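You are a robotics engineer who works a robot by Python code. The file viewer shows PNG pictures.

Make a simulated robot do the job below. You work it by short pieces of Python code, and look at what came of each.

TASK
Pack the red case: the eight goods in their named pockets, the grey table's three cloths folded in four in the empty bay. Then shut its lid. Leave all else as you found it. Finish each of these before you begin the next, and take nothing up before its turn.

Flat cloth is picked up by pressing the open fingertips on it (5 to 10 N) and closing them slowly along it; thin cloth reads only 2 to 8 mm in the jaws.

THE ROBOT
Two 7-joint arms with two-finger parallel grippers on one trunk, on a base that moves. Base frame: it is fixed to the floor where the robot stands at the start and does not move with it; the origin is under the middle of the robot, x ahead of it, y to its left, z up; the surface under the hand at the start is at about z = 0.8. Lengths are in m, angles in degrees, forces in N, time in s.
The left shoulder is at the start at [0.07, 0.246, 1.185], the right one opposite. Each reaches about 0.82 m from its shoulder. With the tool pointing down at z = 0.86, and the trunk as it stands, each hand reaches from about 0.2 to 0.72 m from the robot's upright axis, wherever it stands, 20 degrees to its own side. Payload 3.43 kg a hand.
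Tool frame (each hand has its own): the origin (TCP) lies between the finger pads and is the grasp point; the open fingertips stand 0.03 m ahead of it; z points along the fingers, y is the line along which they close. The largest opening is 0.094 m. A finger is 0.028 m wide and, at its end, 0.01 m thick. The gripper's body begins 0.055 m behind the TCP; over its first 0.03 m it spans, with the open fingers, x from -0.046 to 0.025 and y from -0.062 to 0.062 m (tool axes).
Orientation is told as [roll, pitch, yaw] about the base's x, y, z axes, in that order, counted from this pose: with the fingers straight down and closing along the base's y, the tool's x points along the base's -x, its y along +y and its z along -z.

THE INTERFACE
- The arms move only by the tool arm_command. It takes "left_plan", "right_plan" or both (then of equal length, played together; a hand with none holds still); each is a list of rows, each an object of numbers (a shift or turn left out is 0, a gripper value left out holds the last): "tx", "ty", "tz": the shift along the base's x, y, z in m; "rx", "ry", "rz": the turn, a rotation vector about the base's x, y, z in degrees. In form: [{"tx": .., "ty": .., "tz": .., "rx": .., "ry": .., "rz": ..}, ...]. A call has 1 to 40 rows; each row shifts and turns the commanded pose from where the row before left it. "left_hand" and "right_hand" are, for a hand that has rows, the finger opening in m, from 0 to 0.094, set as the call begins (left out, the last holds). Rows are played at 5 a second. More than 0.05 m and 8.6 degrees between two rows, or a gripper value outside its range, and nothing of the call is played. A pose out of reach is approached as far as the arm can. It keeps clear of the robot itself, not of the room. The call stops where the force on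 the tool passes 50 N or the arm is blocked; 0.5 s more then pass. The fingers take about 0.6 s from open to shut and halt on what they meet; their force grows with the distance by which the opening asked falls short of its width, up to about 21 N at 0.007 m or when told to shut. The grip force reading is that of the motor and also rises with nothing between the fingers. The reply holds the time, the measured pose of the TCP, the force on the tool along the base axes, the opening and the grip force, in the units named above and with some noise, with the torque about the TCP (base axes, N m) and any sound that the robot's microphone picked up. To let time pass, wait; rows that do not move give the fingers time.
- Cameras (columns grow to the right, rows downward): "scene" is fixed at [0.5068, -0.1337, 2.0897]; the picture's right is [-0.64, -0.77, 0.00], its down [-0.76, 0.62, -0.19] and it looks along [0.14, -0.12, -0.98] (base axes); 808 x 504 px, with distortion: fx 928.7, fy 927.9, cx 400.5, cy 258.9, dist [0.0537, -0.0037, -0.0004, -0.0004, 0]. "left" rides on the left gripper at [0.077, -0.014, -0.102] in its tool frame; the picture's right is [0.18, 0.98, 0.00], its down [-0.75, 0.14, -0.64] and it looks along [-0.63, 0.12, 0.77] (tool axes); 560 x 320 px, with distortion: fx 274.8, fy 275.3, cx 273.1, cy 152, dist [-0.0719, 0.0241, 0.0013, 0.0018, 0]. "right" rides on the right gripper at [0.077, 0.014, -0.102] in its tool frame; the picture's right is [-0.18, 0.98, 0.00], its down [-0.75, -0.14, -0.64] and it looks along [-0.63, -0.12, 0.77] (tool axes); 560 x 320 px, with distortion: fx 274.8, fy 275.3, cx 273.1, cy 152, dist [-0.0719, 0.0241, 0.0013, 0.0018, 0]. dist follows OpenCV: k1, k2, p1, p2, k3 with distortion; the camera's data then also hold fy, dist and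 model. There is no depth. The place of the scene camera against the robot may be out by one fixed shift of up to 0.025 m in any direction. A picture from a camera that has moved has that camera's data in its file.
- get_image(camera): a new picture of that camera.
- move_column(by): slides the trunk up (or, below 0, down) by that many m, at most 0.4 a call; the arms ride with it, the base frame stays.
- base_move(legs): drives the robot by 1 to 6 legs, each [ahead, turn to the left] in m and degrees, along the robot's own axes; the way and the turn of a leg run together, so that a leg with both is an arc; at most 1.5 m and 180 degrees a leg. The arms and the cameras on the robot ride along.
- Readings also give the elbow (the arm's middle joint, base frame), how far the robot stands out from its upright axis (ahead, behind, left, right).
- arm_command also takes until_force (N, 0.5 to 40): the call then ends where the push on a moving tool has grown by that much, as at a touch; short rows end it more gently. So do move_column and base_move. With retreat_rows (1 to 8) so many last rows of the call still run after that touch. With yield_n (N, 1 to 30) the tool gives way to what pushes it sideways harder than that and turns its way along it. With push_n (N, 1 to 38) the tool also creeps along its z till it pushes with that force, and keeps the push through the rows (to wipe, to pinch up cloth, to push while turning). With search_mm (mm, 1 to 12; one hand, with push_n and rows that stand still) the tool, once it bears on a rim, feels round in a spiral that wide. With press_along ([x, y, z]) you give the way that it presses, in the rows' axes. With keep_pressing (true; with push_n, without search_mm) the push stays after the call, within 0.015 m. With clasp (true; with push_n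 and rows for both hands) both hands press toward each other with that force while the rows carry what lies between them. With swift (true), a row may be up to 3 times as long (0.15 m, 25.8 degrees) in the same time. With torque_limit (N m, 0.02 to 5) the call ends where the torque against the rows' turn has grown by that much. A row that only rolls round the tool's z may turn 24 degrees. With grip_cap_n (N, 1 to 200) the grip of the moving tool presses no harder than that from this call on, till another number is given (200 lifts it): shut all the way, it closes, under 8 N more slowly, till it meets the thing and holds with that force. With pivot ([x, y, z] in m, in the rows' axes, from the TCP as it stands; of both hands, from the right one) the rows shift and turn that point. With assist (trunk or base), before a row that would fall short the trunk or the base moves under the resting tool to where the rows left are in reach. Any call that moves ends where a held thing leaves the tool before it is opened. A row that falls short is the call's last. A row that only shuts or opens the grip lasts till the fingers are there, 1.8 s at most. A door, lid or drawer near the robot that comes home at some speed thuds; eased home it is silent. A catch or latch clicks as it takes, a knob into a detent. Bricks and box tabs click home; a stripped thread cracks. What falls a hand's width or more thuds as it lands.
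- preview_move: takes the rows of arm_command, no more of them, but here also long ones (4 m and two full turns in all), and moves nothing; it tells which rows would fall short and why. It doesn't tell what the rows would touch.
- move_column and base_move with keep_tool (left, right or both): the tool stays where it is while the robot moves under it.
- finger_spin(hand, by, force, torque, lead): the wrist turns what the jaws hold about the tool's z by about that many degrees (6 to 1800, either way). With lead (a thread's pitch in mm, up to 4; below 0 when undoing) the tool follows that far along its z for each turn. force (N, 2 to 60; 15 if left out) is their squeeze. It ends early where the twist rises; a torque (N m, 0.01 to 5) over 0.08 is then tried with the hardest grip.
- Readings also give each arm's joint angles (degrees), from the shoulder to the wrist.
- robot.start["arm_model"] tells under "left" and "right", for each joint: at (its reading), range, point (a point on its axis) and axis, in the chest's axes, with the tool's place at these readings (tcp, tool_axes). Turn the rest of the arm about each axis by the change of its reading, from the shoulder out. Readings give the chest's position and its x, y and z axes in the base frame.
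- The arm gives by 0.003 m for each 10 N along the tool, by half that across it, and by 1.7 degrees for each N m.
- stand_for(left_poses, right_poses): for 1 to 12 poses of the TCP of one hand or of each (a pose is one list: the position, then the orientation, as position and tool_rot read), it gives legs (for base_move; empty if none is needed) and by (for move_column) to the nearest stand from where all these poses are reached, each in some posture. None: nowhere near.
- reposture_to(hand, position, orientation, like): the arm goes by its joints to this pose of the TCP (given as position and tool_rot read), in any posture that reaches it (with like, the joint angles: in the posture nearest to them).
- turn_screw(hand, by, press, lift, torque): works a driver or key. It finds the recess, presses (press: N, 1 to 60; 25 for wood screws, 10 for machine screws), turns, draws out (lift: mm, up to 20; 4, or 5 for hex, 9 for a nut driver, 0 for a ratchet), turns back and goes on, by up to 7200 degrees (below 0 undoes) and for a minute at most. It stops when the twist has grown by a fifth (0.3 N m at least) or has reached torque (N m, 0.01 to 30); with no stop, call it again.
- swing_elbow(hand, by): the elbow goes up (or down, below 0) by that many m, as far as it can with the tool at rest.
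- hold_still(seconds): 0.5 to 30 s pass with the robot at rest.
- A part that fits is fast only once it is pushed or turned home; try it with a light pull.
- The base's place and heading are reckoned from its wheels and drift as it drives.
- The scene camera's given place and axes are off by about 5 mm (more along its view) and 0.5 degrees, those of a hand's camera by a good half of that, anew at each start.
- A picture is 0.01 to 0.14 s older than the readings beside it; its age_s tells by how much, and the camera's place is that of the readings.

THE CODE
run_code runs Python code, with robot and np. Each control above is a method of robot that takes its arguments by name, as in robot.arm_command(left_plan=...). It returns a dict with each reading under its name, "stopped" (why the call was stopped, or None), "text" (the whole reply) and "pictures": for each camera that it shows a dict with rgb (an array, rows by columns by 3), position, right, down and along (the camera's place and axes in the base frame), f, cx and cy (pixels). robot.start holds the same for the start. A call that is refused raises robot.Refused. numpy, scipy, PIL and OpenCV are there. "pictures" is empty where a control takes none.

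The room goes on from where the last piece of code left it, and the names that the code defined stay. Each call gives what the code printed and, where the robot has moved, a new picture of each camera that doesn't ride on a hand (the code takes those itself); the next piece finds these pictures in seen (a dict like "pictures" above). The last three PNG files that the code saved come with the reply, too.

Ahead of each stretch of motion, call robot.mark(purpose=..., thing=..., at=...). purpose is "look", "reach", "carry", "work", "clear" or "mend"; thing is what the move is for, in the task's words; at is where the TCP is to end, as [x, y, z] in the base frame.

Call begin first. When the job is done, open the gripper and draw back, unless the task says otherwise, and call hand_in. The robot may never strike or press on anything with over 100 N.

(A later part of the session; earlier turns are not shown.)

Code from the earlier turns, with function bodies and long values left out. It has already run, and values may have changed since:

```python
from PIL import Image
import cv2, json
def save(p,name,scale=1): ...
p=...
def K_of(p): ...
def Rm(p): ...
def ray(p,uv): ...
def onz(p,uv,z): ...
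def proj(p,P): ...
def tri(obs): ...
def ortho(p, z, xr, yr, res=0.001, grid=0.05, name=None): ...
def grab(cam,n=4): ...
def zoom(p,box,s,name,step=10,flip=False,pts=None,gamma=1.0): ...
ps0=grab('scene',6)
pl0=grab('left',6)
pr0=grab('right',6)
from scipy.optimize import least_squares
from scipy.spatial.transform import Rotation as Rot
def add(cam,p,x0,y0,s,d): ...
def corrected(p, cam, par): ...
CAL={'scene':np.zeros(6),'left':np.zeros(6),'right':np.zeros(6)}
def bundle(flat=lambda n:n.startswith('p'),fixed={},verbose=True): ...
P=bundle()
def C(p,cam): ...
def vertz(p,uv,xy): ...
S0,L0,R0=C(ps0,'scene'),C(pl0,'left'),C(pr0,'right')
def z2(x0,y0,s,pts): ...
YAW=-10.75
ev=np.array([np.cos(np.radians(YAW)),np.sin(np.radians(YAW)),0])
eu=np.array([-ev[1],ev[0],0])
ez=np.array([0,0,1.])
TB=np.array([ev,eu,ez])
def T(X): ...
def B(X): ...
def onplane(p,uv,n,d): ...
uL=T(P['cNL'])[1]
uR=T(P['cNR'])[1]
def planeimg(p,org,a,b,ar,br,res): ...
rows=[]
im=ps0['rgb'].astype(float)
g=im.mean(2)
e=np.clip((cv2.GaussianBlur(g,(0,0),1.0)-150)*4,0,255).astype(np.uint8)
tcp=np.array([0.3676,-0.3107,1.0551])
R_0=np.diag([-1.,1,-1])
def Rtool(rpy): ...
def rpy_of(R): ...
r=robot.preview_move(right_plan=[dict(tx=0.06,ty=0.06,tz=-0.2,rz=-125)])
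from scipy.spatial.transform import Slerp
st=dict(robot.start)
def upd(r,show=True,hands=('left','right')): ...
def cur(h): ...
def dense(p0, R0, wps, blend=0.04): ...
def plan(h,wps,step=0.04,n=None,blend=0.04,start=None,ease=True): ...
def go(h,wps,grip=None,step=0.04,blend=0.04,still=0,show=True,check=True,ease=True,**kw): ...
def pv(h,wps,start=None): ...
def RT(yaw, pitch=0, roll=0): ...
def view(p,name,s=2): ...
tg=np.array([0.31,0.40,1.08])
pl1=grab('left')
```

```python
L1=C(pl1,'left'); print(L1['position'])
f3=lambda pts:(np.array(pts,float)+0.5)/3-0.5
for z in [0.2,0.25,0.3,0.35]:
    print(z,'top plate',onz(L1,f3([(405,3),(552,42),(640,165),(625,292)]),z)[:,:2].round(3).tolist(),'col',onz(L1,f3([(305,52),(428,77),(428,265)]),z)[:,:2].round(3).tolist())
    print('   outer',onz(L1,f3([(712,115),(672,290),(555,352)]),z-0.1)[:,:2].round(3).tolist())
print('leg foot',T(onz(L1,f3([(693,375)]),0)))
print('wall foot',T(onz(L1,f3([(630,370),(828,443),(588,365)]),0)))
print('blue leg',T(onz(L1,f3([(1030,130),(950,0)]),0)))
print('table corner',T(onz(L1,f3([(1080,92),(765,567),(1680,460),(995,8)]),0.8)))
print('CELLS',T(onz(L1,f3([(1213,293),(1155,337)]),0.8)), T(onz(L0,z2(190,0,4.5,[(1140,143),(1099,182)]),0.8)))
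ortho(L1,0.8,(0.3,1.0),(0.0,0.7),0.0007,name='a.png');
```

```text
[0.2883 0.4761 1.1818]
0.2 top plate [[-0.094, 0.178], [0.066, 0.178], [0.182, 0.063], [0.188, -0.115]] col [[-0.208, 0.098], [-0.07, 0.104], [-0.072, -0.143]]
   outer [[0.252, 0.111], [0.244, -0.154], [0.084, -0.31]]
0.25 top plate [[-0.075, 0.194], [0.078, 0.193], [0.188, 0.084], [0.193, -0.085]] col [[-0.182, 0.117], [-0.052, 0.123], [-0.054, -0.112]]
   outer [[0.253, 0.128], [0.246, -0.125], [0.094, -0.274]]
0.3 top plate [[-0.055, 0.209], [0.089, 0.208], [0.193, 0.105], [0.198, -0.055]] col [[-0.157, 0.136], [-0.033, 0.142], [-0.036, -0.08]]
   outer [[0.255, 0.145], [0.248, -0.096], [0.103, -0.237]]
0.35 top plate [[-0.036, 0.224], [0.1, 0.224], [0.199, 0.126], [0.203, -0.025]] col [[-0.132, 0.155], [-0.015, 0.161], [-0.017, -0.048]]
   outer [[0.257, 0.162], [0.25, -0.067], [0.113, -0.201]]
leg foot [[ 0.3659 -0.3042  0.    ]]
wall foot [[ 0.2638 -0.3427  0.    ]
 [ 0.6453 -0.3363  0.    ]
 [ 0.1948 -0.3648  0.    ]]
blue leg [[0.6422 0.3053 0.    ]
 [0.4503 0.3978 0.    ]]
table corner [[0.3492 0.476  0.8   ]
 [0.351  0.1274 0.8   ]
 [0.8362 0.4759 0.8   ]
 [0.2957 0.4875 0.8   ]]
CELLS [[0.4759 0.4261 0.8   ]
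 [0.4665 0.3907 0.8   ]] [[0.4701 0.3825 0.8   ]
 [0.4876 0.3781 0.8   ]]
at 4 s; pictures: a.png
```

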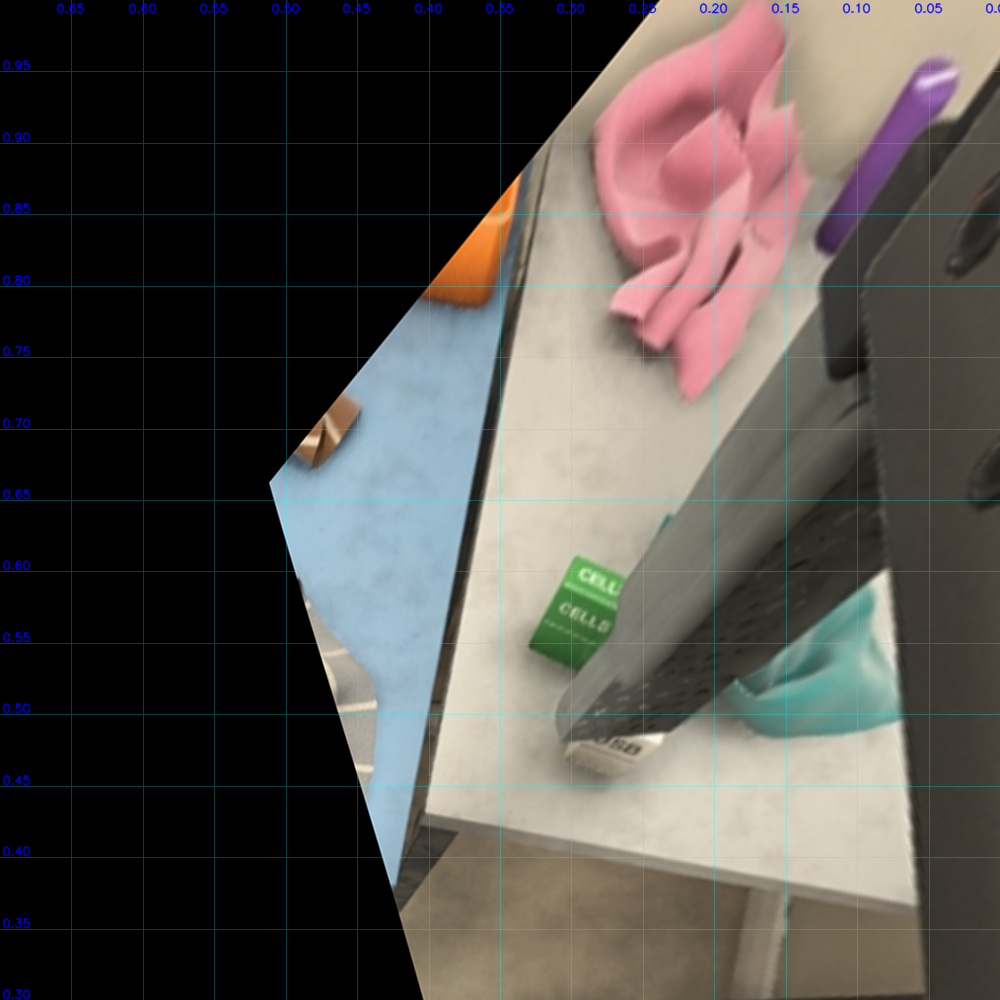

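```python
print('depth BITS',vertz(L0,(402/6,88/6),P['pBITS_FR']),'POWER',vertz(L0,(238/6,240/6),P['pPOWER_FR']))
print('bay floor',vertz(L0,(680/6,418/6),onz(L0,np.array((616/6,474/6)),0.85)))
print('divider',T(onz(S0,z2(370,180,5,[(62,385),(400,1012),(45,392),(383,1022)]),0.85)))
# POWER good
for h in [0.835,0.84,0.845]:
    a=onz(S0,z2(450,395,10,[(157,193),(890,152),(908,338),(168,383)]),h)
    b=onz(R0,z2(270,0,4.5,[(90,295),(134,215)]),h)
    print(h,T(a).round(4).tolist(),T(b).round(4).tolist())
print('POWER bottom',T(onz(R0,z2(270,0,4.5,[(120,148),(80,200)]),0.8005)))
bb=onz(R0,z2(270,0,4.5,[(1043,158),(908,317)]),0.8005); print('BITS bottom',T(bb))
print('BITS h',vertz(R0,z2(270,0,4.5,(1166,216)),bb[0]),vertz(R0,z2(270,0,4.5,(1003,385)),bb[1]))
print('BITS top',T(onz(R0,z2(270,0,4.5,[(1166,216),(1003,385),(1068,420),(1237,255)]),0.845)))
print('SIMS',T(onz(R0,z2(270,0,4.5,[(668,14),(828,16)]),0.84)))
cb=onz(L0,z2(190,0,4.5,[(1140,143),(1099,182)]),0.8005)
print('CELLS h',vertz(L0,z2(190,0,4.5,(1219,190)),cb[0]),vertz(L0,z2(190,0,4.5,(1173,232)),cb[1]))
print('CELLS top',T(onz(L0,z2(190,0,4.5,[(1219,190),(1173,232),(1237,307),(1284,266)]),0.852)))
print('USB top',T(onz(L0,z2(190,0,4.5,[(1287,82),(1200,12),(1345,22)]),0.84)),T(onz(L1,f3([(1008,352),(1063,300)]),0.8)))
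```

```text
depth BITS [ 0.6115 -0.3177  0.822 ] POWER [ 0.6597 -0.3739  0.8234]
bay floor [ 0.7    -0.2654  0.8108]
divider [[ 0.7381 -0.1367  0.85  ]
 [ 0.5487 -0.1356  0.85  ]
 [ 0.7386 -0.1318  0.85  ]
 [ 0.5485 -0.1304  0.85  ]]
0.835 [[0.5028, -0.1347, 0.835], [0.4617, -0.2222, 0.835], [0.4398, -0.2122, 0.835], [0.4807, -0.124, 0.835]] [[0.47, -0.2167, 0.835], [0.4483, -0.2062, 0.835]]
0.84 [[0.5028, -0.1343, 0.84], [0.4619, -0.2215, 0.84], [0.4401, -0.2115, 0.84], [0.4809, -0.1237, 0.84]] [[0.4679, -0.217, 0.84], [0.4466, -0.2066, 0.84]]
0.845 [[0.5029, -0.134, 0.845], [0.4622, -0.2208, 0.845], [0.4404, -0.2108, 0.845], [0.481, -0.1233, 0.845]] [[0.4659, -0.2173, 0.845], [0.4449, -0.2071, 0.845]]
POWER bottom [[ 0.4414 -0.2079  0.8005]
 [ 0.4559 -0.2185  0.8005]]
BITS bottom [[0.4386 0.0548 0.8005]
 [0.4866 0.0371 0.8005]]
BITS h [ 0.441  -0.0279  0.8484] [ 0.4846 -0.054   0.8472]
BITS top [[0.4396 0.0581 0.845 ]
 [0.4872 0.0394 0.845 ]
 [0.4976 0.0642 0.845 ]
 [0.4493 0.0831 0.845 ]]
SIMS [[ 0.3972 -0.0846  0.84  ]
 [ 0.3966 -0.0463  0.84  ]]
CELLS h [0.5324 0.288  0.8551] [0.5487 0.2804 0.8553]
CELLS top [[0.4695 0.3845 0.852 ]
 [0.4871 0.3803 0.852 ]
 [0.4993 0.4229 0.852 ]
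 [0.4809 0.427  0.852 ]]
USB top [[0.4334 0.3879 0.84  ]
 [0.4284 0.3445 0.84  ]
 [0.4121 0.3912 0.84  ]] [[0.3996 0.3461 0.8   ]
 [0.407  0.3862 0.8   ]]
at 4 s; pictures: none, as the robot has not moved
```

```python
robot.mark(purpose='reach',thing='the eight goods',at=[0.477,-0.108,1.055])
r=upd(robot.base_move(legs=[[0,61.9],[0.231,0],[0,-61.6]]))
print(st['robot x, y, heading'],st['chest position'],st['stands out'])
pr2=grab('right'); pl2=grab('left'); view(pr2,'a.png'); view(pl2,'b.png')
```

```text
left t 11.0 vuz [0.2914 0.6783 1.0799] rot [0.0, 0.0, -84.1] F [-0.4, -0.2, -0.5] w 0.094 gf 0.0 elbow vuz [0.004 0.748 1.113] q [146.7, 110.2, 57.6, 134.8, -13.5, -162.6, 19.1]
right t 11.0 vuz [ 0.4893 -0.0074  1.0558] rot [-0.1, -0.2, 0.7] F [-0.3, -0.5, -1.2] w 0.094 gf 0.0 elbow vuz [0.245 0.094 1.453] q [169.6, -18.8, -19.1, 132.3, 43.8, -55.1, -22.7]
[0.1027, 0.2095, 0.8] [0.1081, 0.2076, 1.1853] [0.42, 0.27, 0.6, 0.37]
at 11 s; pictures: scene, a.png, b.png
```

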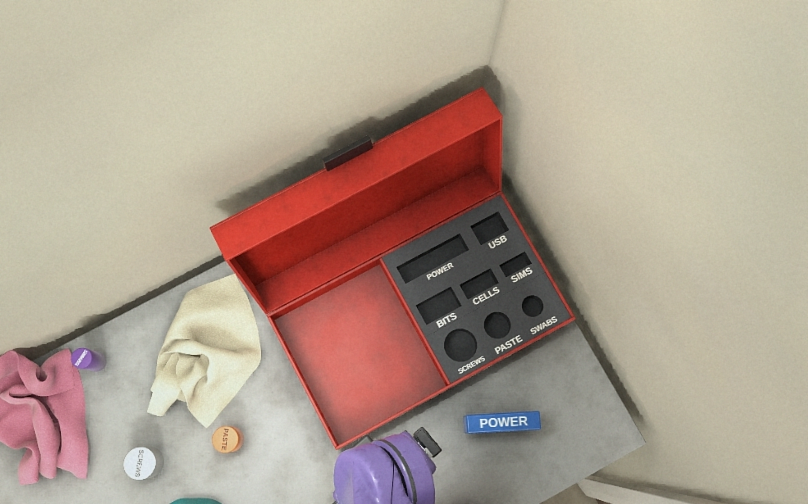

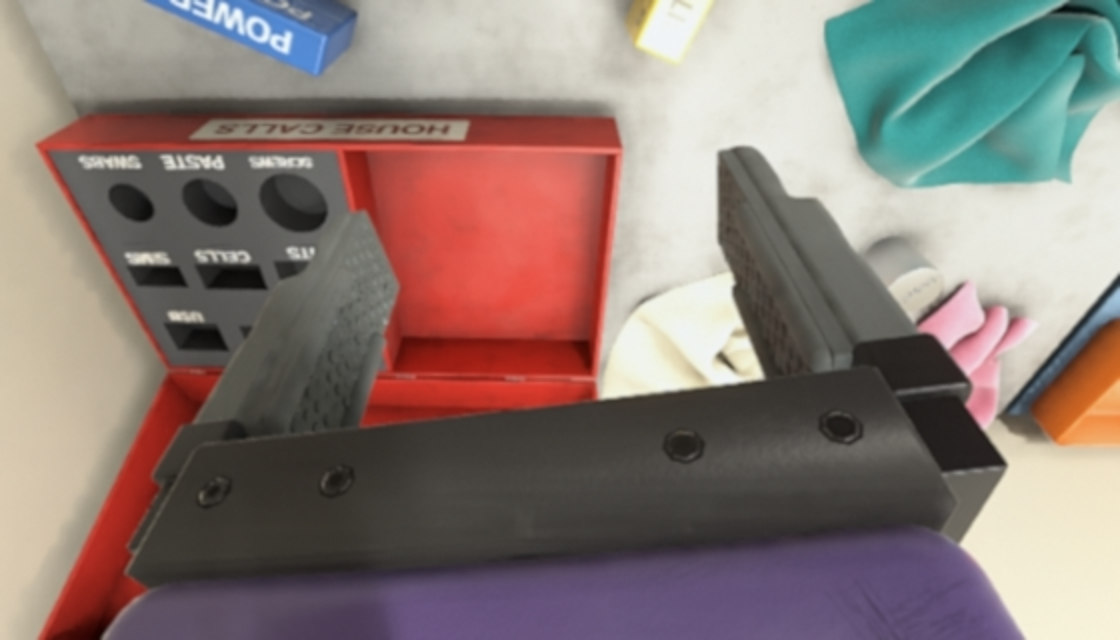

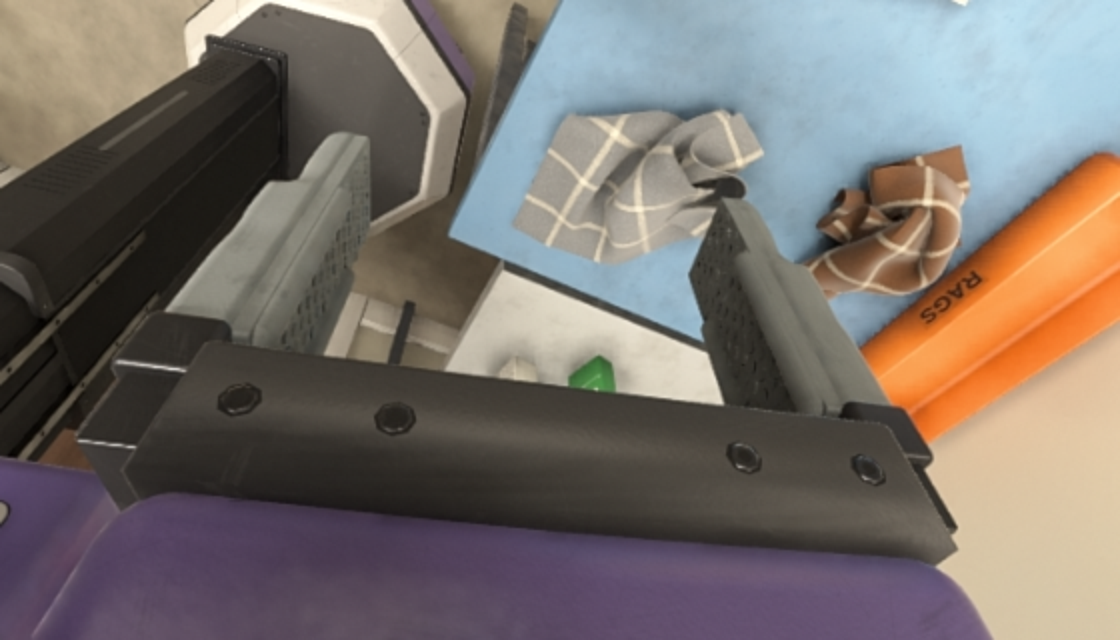

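```python
from scipy.ndimage import map_coordinates, gaussian_filter
ODO=np.zeros(4) # dv,du,dz,dyaw(deg)
def RO(o=None):
    o=ODO if o is None else o
    return Rot.from_euler('z',-YAW+o[3],degrees=True).as_matrix()
def T(X,o=None):
    o=ODO if o is None else o
    return np.array(X,float)@RO(o).T+o[:3]
def B(X,o=None):
    o=ODO if o is None else o
    return (np.array(X,float)-o[:3])@RO(o)
Z4=np.zeros(4)
def W(p,cam,o=None,cal=None):
    # picture with its camera in table axes
    if cam=='scene': o=Z4
    q=corrected(p,cam,CAL[cam] if cal is None else cal); R=RO(o)
    q['position']=T(q['position'],o)
    for k in('right','down','along'): q[k]=R@q[k]
    q['cam']=cam
    return q
ZF=0.848
POCK={'POWER':(0.7053,-0.1954,0.0253,0.0974),'USB':(0.7053,-0.2835,0.0297,0.0433),'BITS':(0.6453,-0.1714,0.0291,0.0535),'CELLS':(0.6453,-0.2333,0.0223,0.047),'SIMS':(0.6453,-0.2893,0.0185,0.0394),
      'SCREWS':(0.5853,-0.1715,0.0439),'PASTE':(0.5853,-0.2273,0.0355),'SWABS':(0.5853,-0.2814,0.0287)}
def seg(a,b,n=10,m=0.12):
    a=np.array(a,float);b=np.array(b,float);t=np.linspace(m,1-m,n)[:,None]
    return a+(b-a)*t,np.tile((b-a)/np.linalg.norm(b-a),(n,1))
def rect(v,u,dv,du,z,n=8):
    c=[(v+dv/2,u+du/2,z),(v+dv/2,u-du/2,z),(v-dv/2,u-du/2,z),(v-dv/2,u+du/2,z)]
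    return [seg(c[i],c[(i+1)%4],n,0.2 if i%2 else 0.12) for i in range(4)]
def circ(v,u,d,z,n=32):
    a=np.linspace(0,2*np.pi,n,endpoint=False)
    return [(np.c_[v+d/2*np.cos(a),u+d/2*np.sin(a),np.full(n,z)],np.c_[-np.sin(a),np.cos(a),0*a])]
def cat(E): return np.vstack([e[0] for e in E]),np.vstack([e[1] for e in E])
def pocket_edges(names=None):
    E=[]
    for n in (names or POCK):
        k=POCK[n]; E+=rect(*k,ZF) if len(k)==4 else circ(*k,ZF)
    return cat(E)
def find_edges(p,X,D,w=3.,mask=None,thr=3.,sign=0,img=None,tang=1.0):
    uv=proj(p,X); t=proj(p,X+D*1e-3)-uv; t/=np.linalg.norm(t,axis=1)[:,None]; n=np.c_[t[:,1],-t[:,0]]
    im=np.asarray(p['rgb'],float) if img is None else img
    H,Wd=im.shape[:2]
    s=np.arange(-w-1,w+1.01,0.1)
    ok=np.isfinite(uv[:,0])&(uv[:,0]>2)&(uv[:,0]<Wd-3)&(uv[:,1]>2)&(uv[:,1]<H-3)
    uv=np.nan_to_num(uv);n=np.nan_to_num(n);t=np.nan_to_num(t)
    prof=0
    for o in(-tang,0,tang):
        q=uv[:,None]+n[:,None]*s[None,:,None]+t[:,None]*o
        prof=prof+np.stack([map_coordinates(im[...,c],[q[...,1],q[...,0]],order=3,mode='nearest') for c in range(im.shape[2])],-1)/3
    g=gaussian_filter(prof,(0,5,0),order=(0,1,0))*10
    mag=np.sqrt((g**2).mean(-1)) if sign==0 else sign*g.mean(-1)
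    mag=mag[:,10:-10]; i=mag.argmax(1); d=s[10:-10][i]
    ok&=(mag.max(1)>thr)&(i>0)&(i<mag.shape[1]-1)
    e=uv+n*d[:,None]
    if mask is not None: ok&=~mask[np.clip(e[:,1].round().astype(int),0,H-1),np.clip(e[:,0].round().astype(int),0,Wd-1)]
    return e,n,ok
CAMT={'right':(np.array([0.077,0.014,-0.102])),'left':np.array([0.077,-0.014,-0.102])}
def toolcam(h):
    p=pr0 if h=='right' else pl0
    pos=np.array(robot.start[h+'_position']); R=Rtool(robot.start[h+'_tool_rot'])
    q=dict(p); q['position']=R.T@(np.array(p['position'])-pos)
    for k in('right','down','along'): q[k]=R.T@np.array(p[k])
    return q
TC={h:toolcam(h) for h in('left','right')}
print({h:(TC[h]['position'],TC[h]['right'],TC[h]['along']) for h in TC})
q=dict(TC['right']); q['rgb']=pr2['rgb']
E=[]
for sg in(1,-1):
    y=sg*0.047
    E+=[seg((0.014,y,-0.04),(0.014,y,0.03),15,0),seg((-0.014,y,-0.04),(-0.014,y,0.03),15,0),seg((0.014,y,0.03),(-0.014,y,0.03),8,0),seg((0.014,y+sg*0.01,-0.04),(0.014,y+sg*0.01,0.03),15,0)]
zoom(q,(60,40,520,260),3.4,'a.png',step=20,pts=proj(q,cat(E)[0]),gamma=0.7)
q=W(pr2,'right')
zoom(q,(0,30,330,220),4.5,'b.png',pts=proj(q,pocket_edges()[0]),gamma=0.7);
```

```text
{'left': (array([ 0.0768, -0.0141, -0.1006]), array([0.1842, 0.9829, 0.0004]), array([-0.6304,  0.1179,  0.7672])), 'right': (array([ 0.0777,  0.0148, -0.1014]), array([-0.1839,  0.983 ,  0.0004]), array([-0.6304, -0.1183,  0.7672]))}
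at 11 s; pictures: a.png, b.png
```

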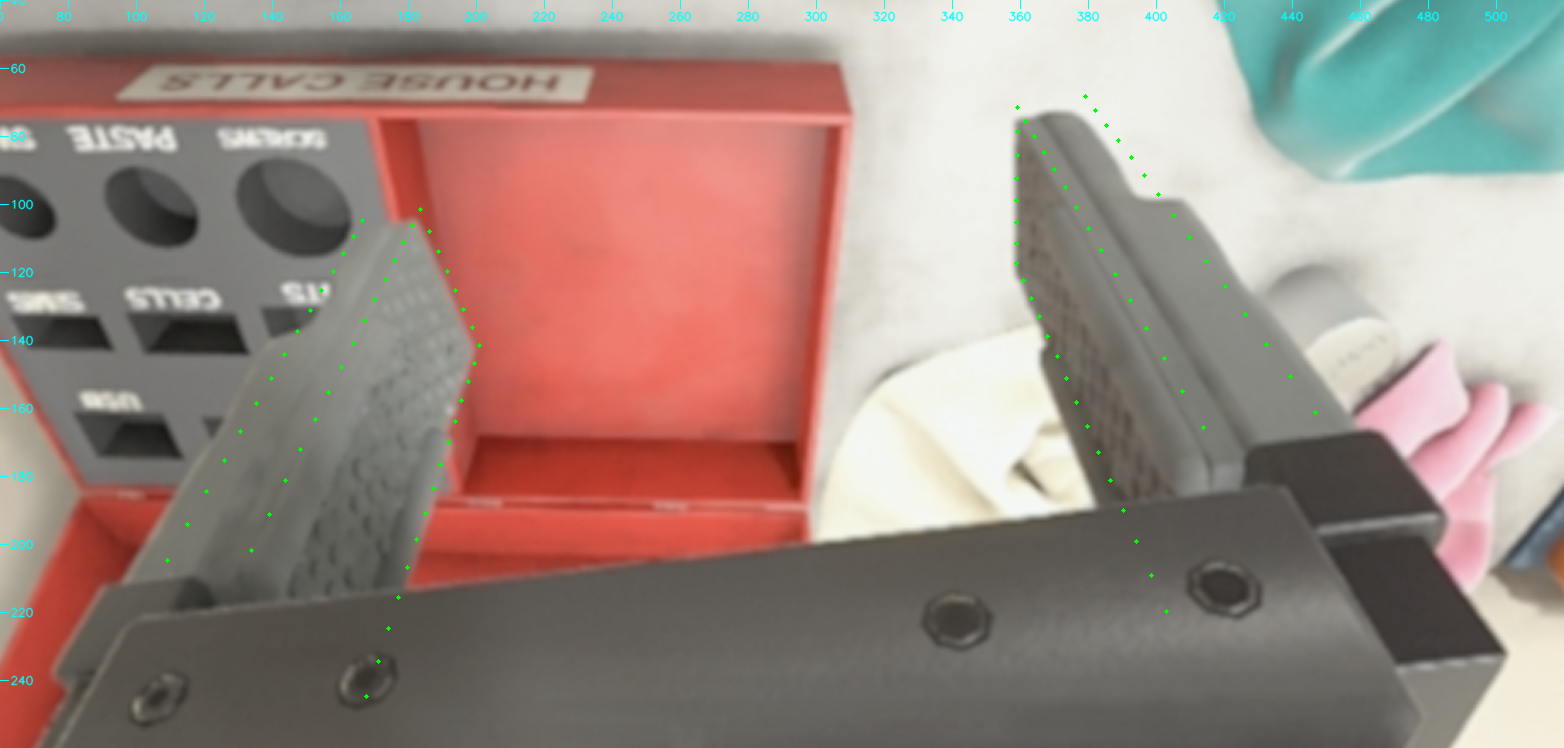

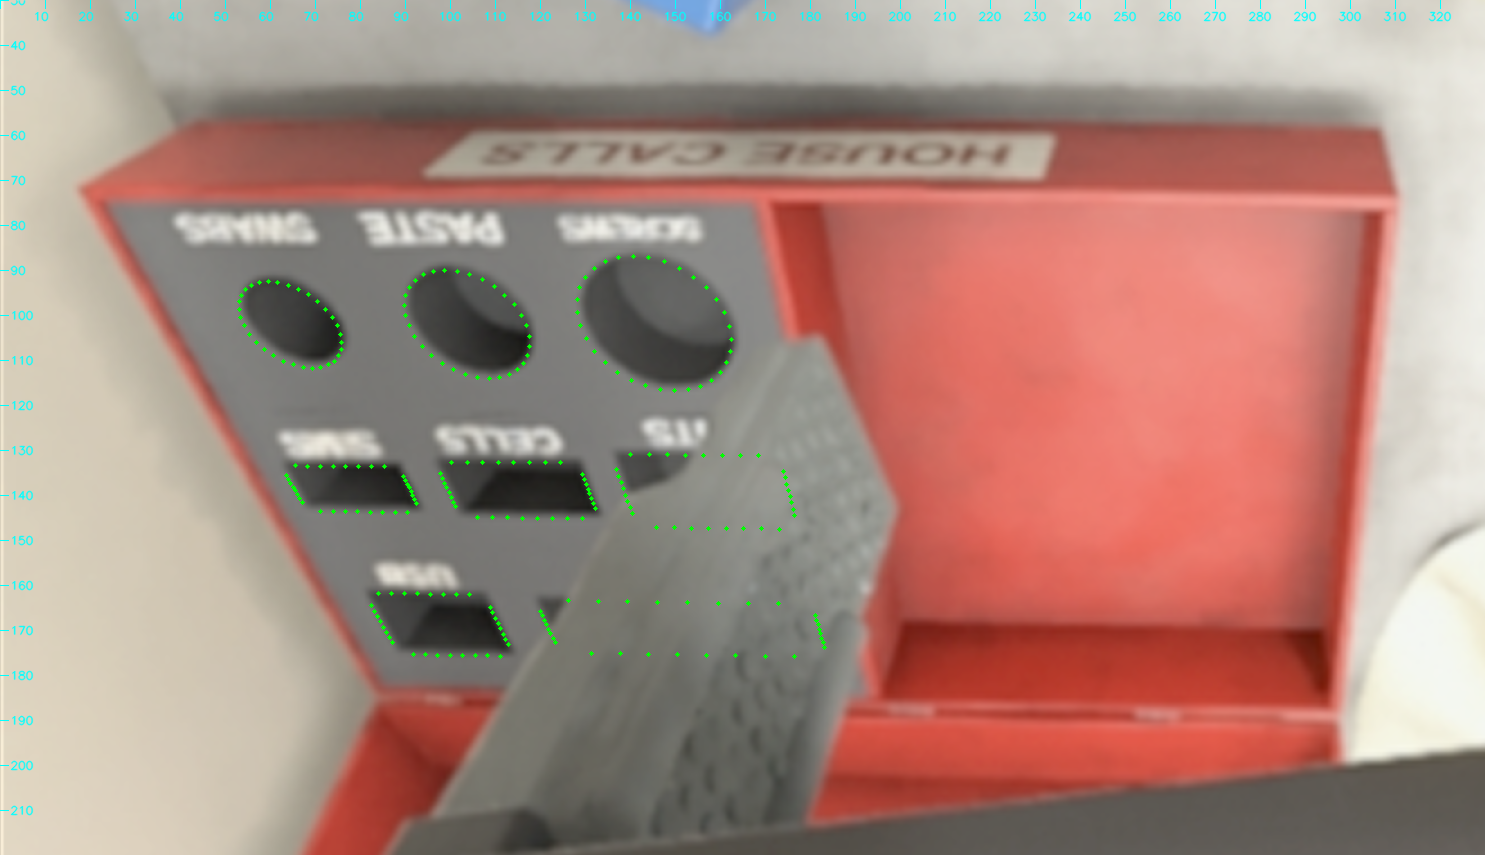

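```python
SC=W(ps0,'scene')
for n,k in list(POCK.items()):
    x=np.array(k)
    f=lambda x:cat(rect(*x,ZF) if len(x)==4 else circ(*x,ZF))
    for it in range(2):
        e,nn,ok=find_edges(SC,*f(x),w=1.5)
        x=least_squares(lambda x:((proj(SC,f(x)[0])-e)*nn).sum(1)[ok],x,loss='soft_l1',f_scale=0.2).x
    POCK[n]=tuple(x); print(n,x)
def gmask(h,width,grow=4):
    q=TC[h]; m=np.zeros((320,560),np.uint8)
    for sg in(1,-1):
        y=sg*width/2
        pts=[(x,y+sg*t,z) for x in(-0.014,0.014) for z,t in((0.03,0),(0.03,0.010),(0.0,0.012),(-0.045,0),(-0.045,0.016))]
        cv2.fillConvexPoly(m,cv2.convexHull(proj(q,np.array(pts)).round().astype(np.int32)),1)
    poly=[(0,230),(95,220),(440,182),(560,170),(560,320),(0,320)] if h=='right' else [(0,160),(105,169),(440,208),(560,222),(560,320),(0,320)]
    cv2.fillPoly(m,[np.array(poly,np.int32)],1)
    return cv2.dilate(m,np.ones((2*grow+1,2*grow+1),np.uint8))>0
def fit_odo(p,h,width,names=None,extra=None):
    o=ODO.copy(); X,D=pocket_edges(names); m=gmask(h,width)
    if extra is not None: m=m|extra
    for it in range(3):
        e,nn,ok=find_edges(W(p,h,o),X,D,w=3 if it==0 else 1.5,mask=m)
        s=least_squares(lambda o:np.r_[((proj(W(p,h,o),X)-e)*nn).sum(1)[ok],(o[2]-ODO[2])/0.002*0.3],o,loss='soft_l1',f_scale=0.3,x_scale=[1e-3,1e-3,1e-3,0.1]); o=s.x
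    return o,np.sqrt(np.mean(s.fun**2)),ok.sum()
print(fit_odo(pr0,'right',0.094)); print(fit_odo(pl0,'left',0.094)); print(fit_odo(pr2,'right',0.094))
def Rt(yaw,tilt=0,roll=0): return Rot.from_euler('z',yaw,degrees=True).as_matrix()@Rot.from_euler('xy',[roll,-tilt],degrees=True).as_matrix()@R_0
def cur(h): return T(st[h+'_position']),RO()@Rtool(st[h+'_tool_rot'])
def ytr(R):
    a=Rot.from_matrix(R@R_0.T).as_euler('xyz',degrees=True); return np.array([a[2],-a[1],a[0]]).round(1)
_plan=plan
def plan(h,wps,step=0.04,n=None,blend=0.04,start=None,ease=True):
    rows=_plan(h,wps,step,n,blend,start,ease); R=RO().T; out=[]
    for r in rows:
        d=R@[r['tx'],r['ty'],r['tz']]; w=R@[r['rx'],r['ry'],r['rz']]
        out.append(dict(zip(('tx','ty','tz','rx','ry','rz'),map(float,np.r_[d,w]))))
    return out
def upd(r,show=True,hands=('left','right')):
    for k,v in r.items():
        if k not in('pictures',): st[k]=v
    if r.get('stopped'): print('STOPPED:',r['stopped'])
    if show:
        known=('time_s','left_','right_','trunk travel','robot x','stands out','chest','left joints allow','right joints allow')
        extra=[l for l in r['text'].split('\n') if not l.startswith(known)]
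        if extra: print(' | '.join(extra))
        for h in hands:
            p,R=cur(h)
            print(h,'t',st['time_s'],'vuz',p,'ytr',ytr(R),'F',(RO()@st[h+'_ft_force']).round(1),'w',st[h+'_grip_width'],'gf',st[h+'_grip_force'],'elb',T(st[h+'_elbow']).round(2),'q',np.round(st[h+'_joint angles']).astype(int).tolist())
    return r
def mark(purpose,thing,at): robot.mark(purpose=purpose,thing=thing,at=[round(float(a),4) for a in B(at)])
```

```text
POWER [ 0.7054 -0.1954  0.0257  0.0977]
USB [ 0.7055 -0.2832  0.0297  0.0437]
BITS [ 0.6455 -0.1715  0.0298  0.0537]
CELLS [ 0.6456 -0.2333  0.0227  0.0478]
SIMS [ 0.6456 -0.2892  0.0188  0.0397]
SCREWS [ 0.5855 -0.1714  0.0437]
PASTE [ 0.5856 -0.2273  0.0357]
SWABS [ 0.5856 -0.2812  0.0286]
(array([-0.0004, -0.0003,  0.0012,  0.0552]), np.float64(0.2373352305288147), np.int64(200))
(array([ 0.0009, -0.0003, -0.0013, -0.0242]), np.float64(0.35458791996710315), np.int64(90))
(array([-0.001 , -0.0065,  0.0012,  0.565 ]), np.float64(0.25268417509028757), np.int64(186))
at 11 s; pictures: none, as the robot has not moved
```

```python
tg=np.array([0.388,-0.062,0.905])
mark('reach','SIMS',tg)
go('right',[([0.43,-0.04,0.97],Rt(-55,4)),(tg,Rt(-90,8))],grip=0.05)
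p=grab('right'); view(p,'a.png',3)
```

```text
PREVIEW: right hand would fall short: row 9, 10, 11, 12, 13, 14, 15, 17 (row 9: joint 4 at its end (1 is at the shoulder); short by 0.006 m and 3.0 degrees; the last pose is in reach with the trunk moved by -0.25 m; with assist the robot looks for a place from which the rows are in reach)
Traceback (most recent call last):
  File "code15", line 4, in <module>
    go('right',[([0.43,-0.04,0.97],Rt(-55,4)),(tg,Rt(-90,8))],grip=0.05)
    ~~^^^^^^^^^^^^^^^^^^^^^^^^^^^^^^^^^^^^^^^^^^^^^^^^^^^^^^^^^^^^^^^^^^
  File "code9", line 55, in go
    print('PREVIEW:',pv['text']); raise RuntimeError('preview')
                                  ^^^^^^^^^^^^^^^^^^^^^^^^^^^^^
RuntimeError: preview
at 11 s; pictures: scene
```

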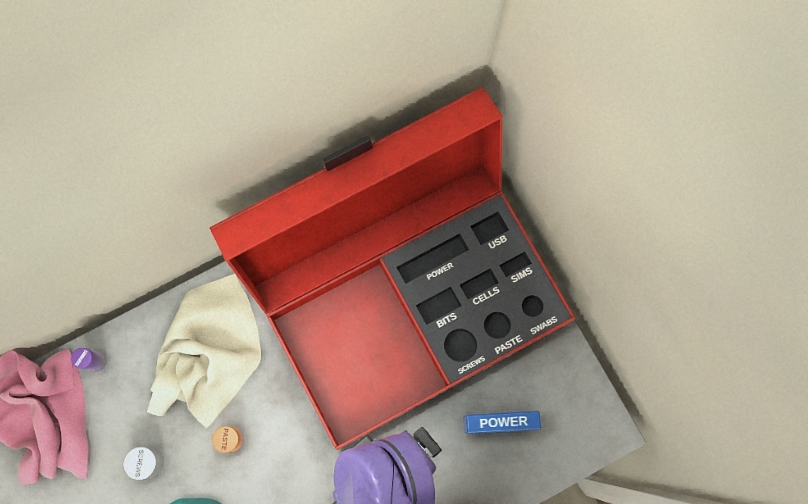

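```python
ODO[:]=fit_odo(pr2,'right',0.094)[0]
AM=robot.start['arm_model']
def fk(h,q,chest=None):
    m=AM[h]; R=np.eye(3); t=np.zeros(3); pts=[]
    for i in range(7):
        a=np.array(m['axis'][i]);a=a/np.linalg.norm(a);p=np.array(m['point'][i])
        pts.append(R@p+t)
        Ri=Rot.from_rotvec(a*np.radians(q[i]-m['at'][i])).as_matrix()
        t=t+R@(p-Ri@p); R=R@Ri
    tcp=R@np.array(m['tcp'])+t; Rt_=R@np.array(m['tool_axes']).T
    cp=np.array(st['chest position']) if chest is None else chest; ca=np.array(st['chest axes']).T
    return T(ca@tcp+cp),RO()@ca@Rt_,T(np.array(pts)@ca.T+cp)
q=np.array(st['right_joint angles']); a=fk('right',q); print(a[0],cur('right')[0],a[2])
for e in(2,10,20,30,60,120,130,144):
    q2=q.copy();q2[3]=e;b=fk('right',q2)[2];print(e,np.linalg.norm(b[5]-b[1]).round(4))
def iks(h,pos,R,dz=0,n=40,seed=0):
    rng=np.random.default_rng(seed); lo,hi=np.array(AM[h]['range']).T; out=[]
    ch=np.array(st['chest position'])+[0,0,dz]
    def f(q):
        p,r,_=fk(h,q,ch); return np.r_[(p-pos)*10,Rot.from_matrix(r@R.T).as_rotvec()]
    for i in range(n):
        s=least_squares(f,rng.uniform(lo+5,hi-5),bounds=(lo,hi),max_nfev=40)
        if s.cost<1e-6: out.append((s.x,fk(h,s.x,ch)[2][3]))
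    return sorted(out,key=lambda o:o[1][1])
for q_,e in iks('right',np.array([0.388,-0.062,0.86]),Rt(-90,8),0.07,20): print(q_.round(0),e.round(2))
```

```text
[ 0.4881 -0.009   1.0573] [ 0.4883 -0.009   1.057 ] [[ 0.1694  0.0598  1.1867]
 [ 0.1839 -0.0079  1.1867]
 [ 0.1926  0.0226  1.2675]
 [ 0.2422  0.0907  1.4543]
 [ 0.3355  0.0626  1.401 ]
 [ 0.4872 -0.0088  1.2473]
 [ 0.4874 -0.0089  1.1923]]
2 0.625
10 0.6269
20 0.625
30 0.6183
60 0.5706
120 0.3655
130 0.3201
144 0.2529
[  2.  90. 131. 136.  27.  79. -43.] [ 0.26 -0.29  1.23]
[ 15.  90. 118. 136.  27.  79. -42.] [ 0.26 -0.29  1.23]
[ 43.  90.  90. 136.  27.  79. -42.] [ 0.26 -0.29  1.23]
[ 64.  90.  69. 136.  27.  79. -42.] [ 0.27 -0.29  1.23]
[ 94.  90.  38. 136.  27.  79. -42.] [ 0.27 -0.29  1.24]
[130.  79.   0. 136.  32.  70. -33.] [ 0.3  -0.27  1.27]
[ 137.  123.    4.  136. -110. -105.  172.] [ 0.15 -0.26  1.12]
[ 128.   55.   -4.  136. -113.  -49. -164.] [ 0.38 -0.21  1.33]
[ 124.   24.   -9.  136. -136.  -25. -133.] [ 0.44 -0.08  1.38]
[123.  23.  -9. 136.  31.  24.  37.] [ 0.44 -0.07  1.38]
[120.   5. -13. 136.  -6.  18.  88.] [0.45 0.01 1.37]
[118.  -2. -15. 136. 164. -20. -58.] [0.45 0.05 1.37]
[117.  -6. -16. 136. -34.  21. 121.] [0.44 0.07 1.36]
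at 11 s; pictures: none, as the robot has not moved
```

```python
tg=np.array([0.392,-0.062,0.895])
mark('reach','SIMS',tg)
upd(robot.move_column(by=0.07),hands=('right',))
print(st['trunk travel left (down, up)'])
go('right',[([0.46,-0.05,0.98],Rt(-50,0)),(tg,Rt(-90,6))],grip=0.05)
p=grab('right'); view(p,'a.png',3)
```

```text
right t 12.6 vuz [ 0.4889 -0.009   1.1262] ytr [12.1  0.2 -0.1] F [-0.3 -0.1 -1.6] w 0.094 gf 0.1 elb [0.24 0.09 1.52] q [170, -19, -19, 132, 44, -55, -23]
[-0.835, 0.005]
right t 16.6 vuz [ 0.3916 -0.0618  0.8951] ytr [-90.1   6.    0.1] F [-0.9  0.2 -0.3] w 0.0496 gf 0.1 elb [ 0.4  -0.14  1.41] q [136, 34, -12, 140, 48, 28, 8]
at 17 s; pictures: scene, a.png
```

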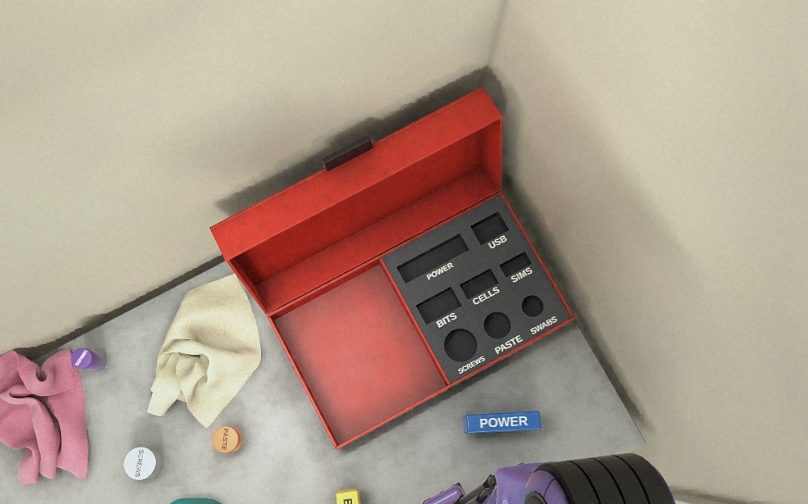

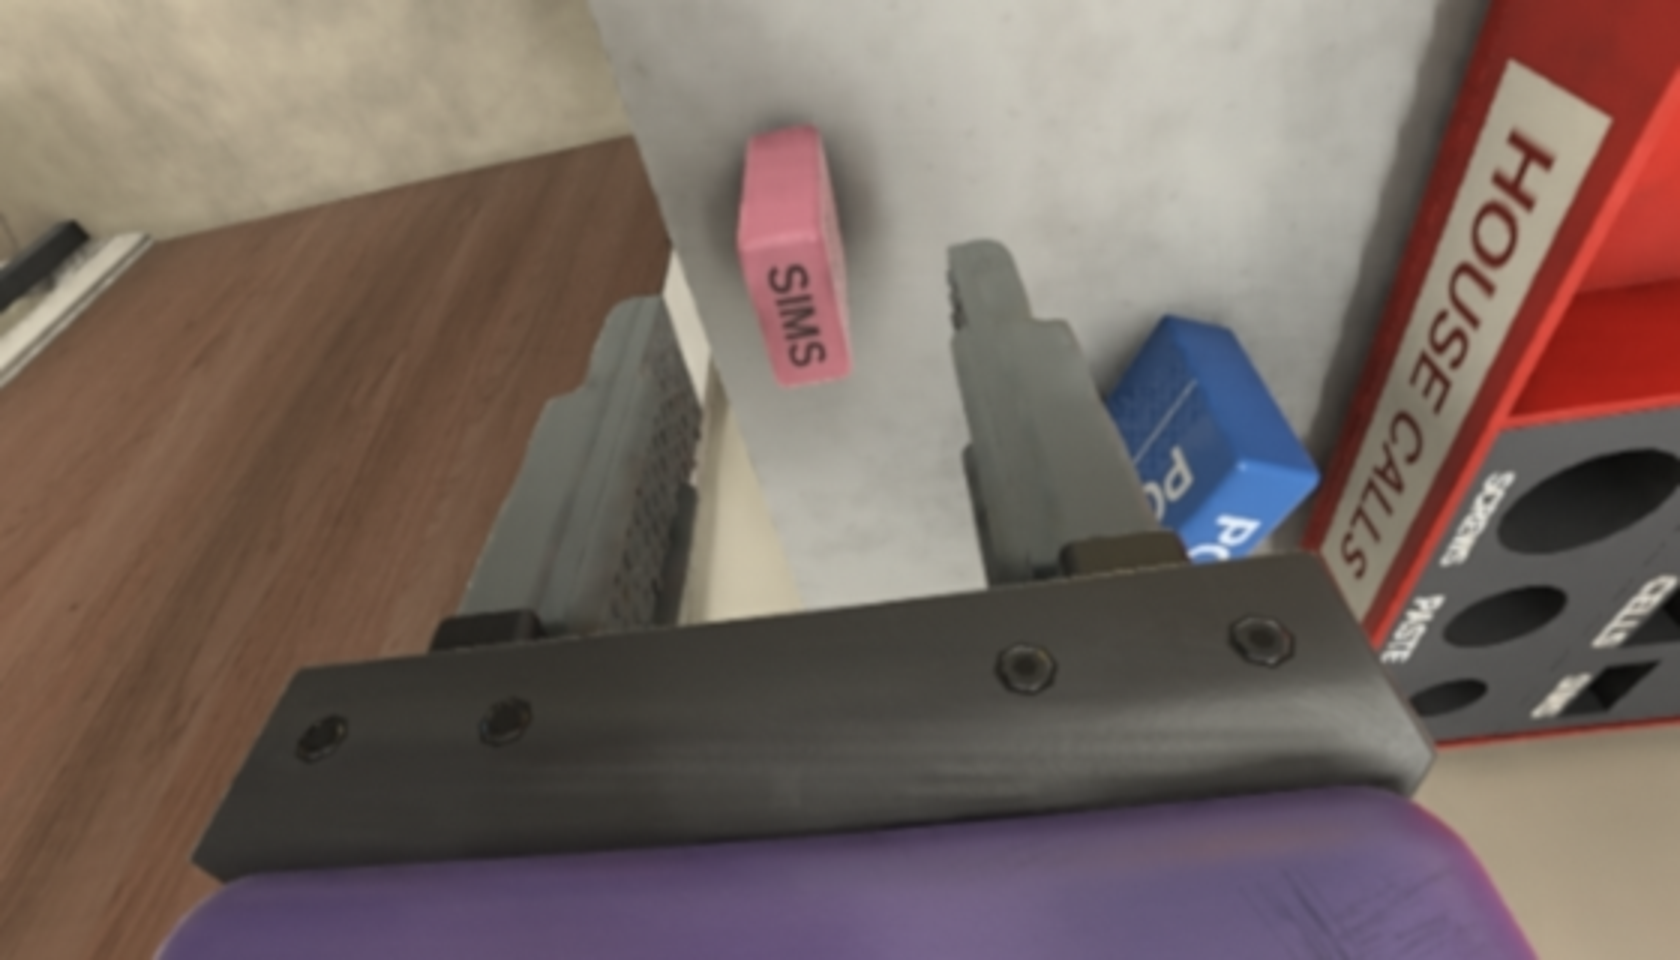

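```python
ZT=0.801
def box_edges(c,R,dims,cam,n=10,which=None):
    # c: bottom centre, R: axes (v,u,z of the box), dims (dv,du,h); silhouette edges only
    dv,du,h=dims; hs=np.array([dv,du,h])/2; cc=np.array(c)+R[:,2]*h/2
    rel=R.T@(np.array(cam)-cc)
    vis=lambda ax,s: s*rel[ax]>hs[ax]
    E=[];W_=[]
    for ax in range(3):
        a,b=[i for i in range(3) if i!=ax]
        for sa in(-1,1):
            for sb in(-1,1):
                if (which is None and vis(a,sa)!=vis(b,sb)) or (which is not None and (ax,sa,sb) in which):
                    p0=np.zeros(3);p0[a]=sa*hs[a];p0[b]=sb*hs[b];p1=p0.copy();p0[ax]=-hs[ax];p1[ax]=hs[ax]
                    E.append(seg(cc+R@p0,cc+R@p1,n,0.18));W_.append((ax,sa,sb))
    return (*cat(E),W_)
def cyl_edges(c,R,d,h,cam,n=14):
    c=np.array(c); rel=R.T@(np.array(cam)-c); a0=np.arctan2(rel[1],rel[0]); da=np.arccos(min(1,d/2/np.hypot(rel[0],rel[1])))
    E=[]
    a=np.linspace(a0-da,a0+da,n+2)[1:-1]; E.append((c+np.c_[d/2*np.cos(a),d/2*np.sin(a),0*a]@R.T,np.c_[-np.sin(a),np.cos(a),0*a]@R.T))
    a=np.linspace(a0+da,a0+2*np.pi-da,n+2)[1:-1]; E.append((c+np.c_[d/2*np.cos(a),d/2*np.sin(a),0*a+h]@R.T,np.c_[-np.sin(a),np.cos(a),0*a]@R.T))
    for s in(-1,1):
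        b=c+R@[d/2*np.cos(a0+s*da),d/2*np.sin(a0+s*da),0]; E.append(seg(b,b+R[:,2]*h,8))
    return cat(E)
def Rz(a): return Rot.from_euler('z',a,degrees=True).as_matrix()
def gdims(n): 
    k=POCK[n]; return tuple(np.array(k[2:])-0.002)
GH=dict(SIMS=0.045,USB=0.04,BITS=0.047,CELLS=0.055,POWER=0.05,SCREWS=0.04,PASTE=0.047,SWABS=0.063)
def fit_good(q,n,v,u,yaw=0,mask=None,w0=6,name='a.png',z0=None,hsig=0.01,zsig=0.001,show=True):
    z0=ZT if z0 is None else z0
    x=np.array([v,u,yaw,GH[n],z0,0.]); d=np.array(gdims(n)); h0=GH[n]
    for w in(w0,w0/2+0.5,2,1.5):
        if len(d)==2:
            wh=box_edges((x[0],x[1],x[4]),Rz(x[2]),(*d,x[3]),q['position'])[2]
            f=lambda x:box_edges((x[0],x[1],x[4]),Rz(x[2]),(*(d+x[5]),x[3]),q['position'],which=wh)[:2]
        else: f=lambda x:cyl_edges((x[0],x[1],x[4]),np.eye(3),d[0]+x[5],x[3],q['position'])
        e,nn,ok=find_edges(q,*f(x),w=w,mask=mask)
        s=least_squares(lambda x:np.r_[((proj(q,f(x)[0])-e)*nn).sum(1)[ok],(x[4]-z0)/zsig*0.5,(x[3]-h0)/hsig*0.5,x[5]/0.0004*0.5,(x[2]-yaw)*0.003],x,loss='soft_l1',f_scale=0.4,x_scale=[1e-3,1e-3,1,1e-3,1e-3,1e-3]); x=s.x
    uv=proj(q,f(x)[0]); 
    if show:
        c=np.nanmean(uv,0); zoom(q,(c[0]-80,c[1]-70,c[0]+80,c[1]+70),5,name,pts=uv[ok],step=20)
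        print(n,'v u yaw h z0 dsize',x,'rms',np.sqrt(np.mean(s.fun**2)).round(2),ok.sum())
    return x
HIST=[]
def shot(h='right',n=5,tag=None):
    ps_=[robot.get_image(camera=h)['pictures'][h] for i in range(n)]
    p=dict(ps_[-1]); p['rgb']=np.mean([np.asarray(q['rgb'],float) for q in ps_],0).round().astype(np.uint8)
    for k in('position','right','down','along'): p[k]=np.mean([q[k] for q in ps_],0)
    HIST.append((tag,h,p,ODO.copy(),dict(st)))
    return p
print([robot.get_image(camera='right')['pictures']['right']['position'] for i in range(4)])
p=shot(tag='SIMS pre'); q=W(p,'right')
print(onz(q,f3([(738,245),(815,232),(853,378),(778,390)]),0.845),onz(q,f3([(747,135),(815,122)]),0.801))
x=fit_good(q,'SIMS',0.389,-0.066,0,gmask('right',0.05))
print(fit_odo(p,'right',0.05))
```

```text
[array([ 0.4051, -0.048 ,  0.9867]), array([ 0.4051, -0.048 ,  0.9867]), array([ 0.4051, -0.048 ,  0.9867]), array([ 0.4051, -0.048 ,  0.9867])]
[[ 0.3769 -0.0549  0.845 ]
 [ 0.3921 -0.0551  0.845 ]
 [ 0.3936 -0.0929  0.845 ]
 [ 0.3763 -0.093   0.845 ]] [[ 0.3772 -0.0523  0.801 ]
 [ 0.3933 -0.0524  0.801 ]]
SIMS v u yaw h z0 dsize [ 0.3863 -0.0679  0.1785  0.0378  0.8009 -0.0013] rms 0.4 44
(array([-0.0098, -0.0469,  0.0005,  4.6875]), np.float64(0.11776967586664727), np.int64(11))
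at 17 s; pictures: a.png
```

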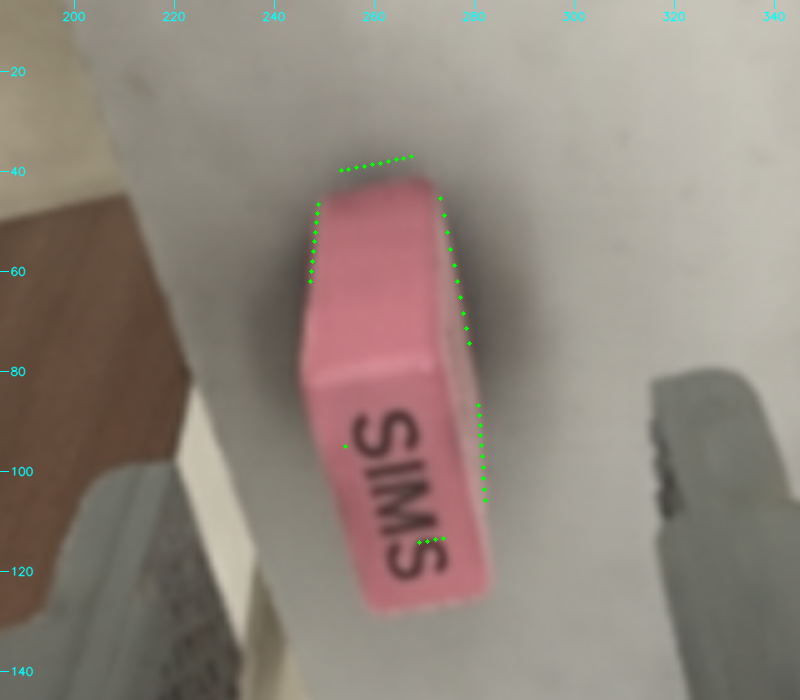

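```python
def chroma(p):
    a=np.asarray(p['rgb'],float); return np.dstack([a-a.mean(2,keepdims=True)])*2
_fe=find_edges
USECH=[True]
def fit_good(q,n,v,u,yaw=0,mask=None,w0=6,name='a.png',z0=None,hsig=0.01,zsig=0.001,show=True,ch=True):
    z0=ZT if z0 is None else z0
    img=chroma(q) if ch else None
    x=np.array([v,u,yaw,GH[n],z0,0.]); d=np.array(gdims(n)); h0=GH[n]
    for w in(w0,w0,w0/2+0.5,2,1.5):
        if len(d)==2:
            wh=box_edges((x[0],x[1],x[4]),Rz(x[2]),(*d,x[3]),q['position'])[2]
            f=lambda x:box_edges((x[0],x[1],x[4]),Rz(x[2]),(*(d+x[5]),x[3]),q['position'],which=wh)[:2]
        else: f=lambda x:cyl_edges((x[0],x[1],x[4]),np.eye(3),d[0]+x[5],x[3],q['position'])
        e,nn,ok=find_edges(q,*f(x),w=w,mask=mask,img=img)
        s=least_squares(lambda x:np.r_[((proj(q,f(x)[0])-e)*nn).sum(1)[ok],(x[4]-z0)/zsig*0.5,(x[3]-h0)/hsig*0.5,x[5]/0.0004*0.5,(x[2]-yaw)*0.003],x,loss='soft_l1',f_scale=0.4,x_scale=[1e-3,1e-3,1,1e-3,1e-3,1e-3]); x=s.x
    uv=proj(q,f(x)[0]); 
    if show:
        c=np.nanmean(uv,0); zoom(q,(c[0]-80,c[1]-70,c[0]+80,c[1]+70),5,name,pts=uv[ok],step=20)
        print(n,'v u yaw h z0 dsize',x,'rms',np.sqrt(np.mean(s.fun**2)).round(2),ok.sum())
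    return x
GH['SIMS']=0.049
x=fit_good(q,'SIMS',0.385,-0.071,0,gmask('right',0.05))
zoom(q,(440,120,560,260),6,'b.png',pts=proj(q,pocket_edges()[0]),gamma=0.7);
```

```text
SIMS v u yaw h z0 dsize [ 0.3854 -0.0716 -1.01    0.0468  0.8007 -0.0001] rms 0.42 60
at 17 s; pictures: a.png, b.png
```

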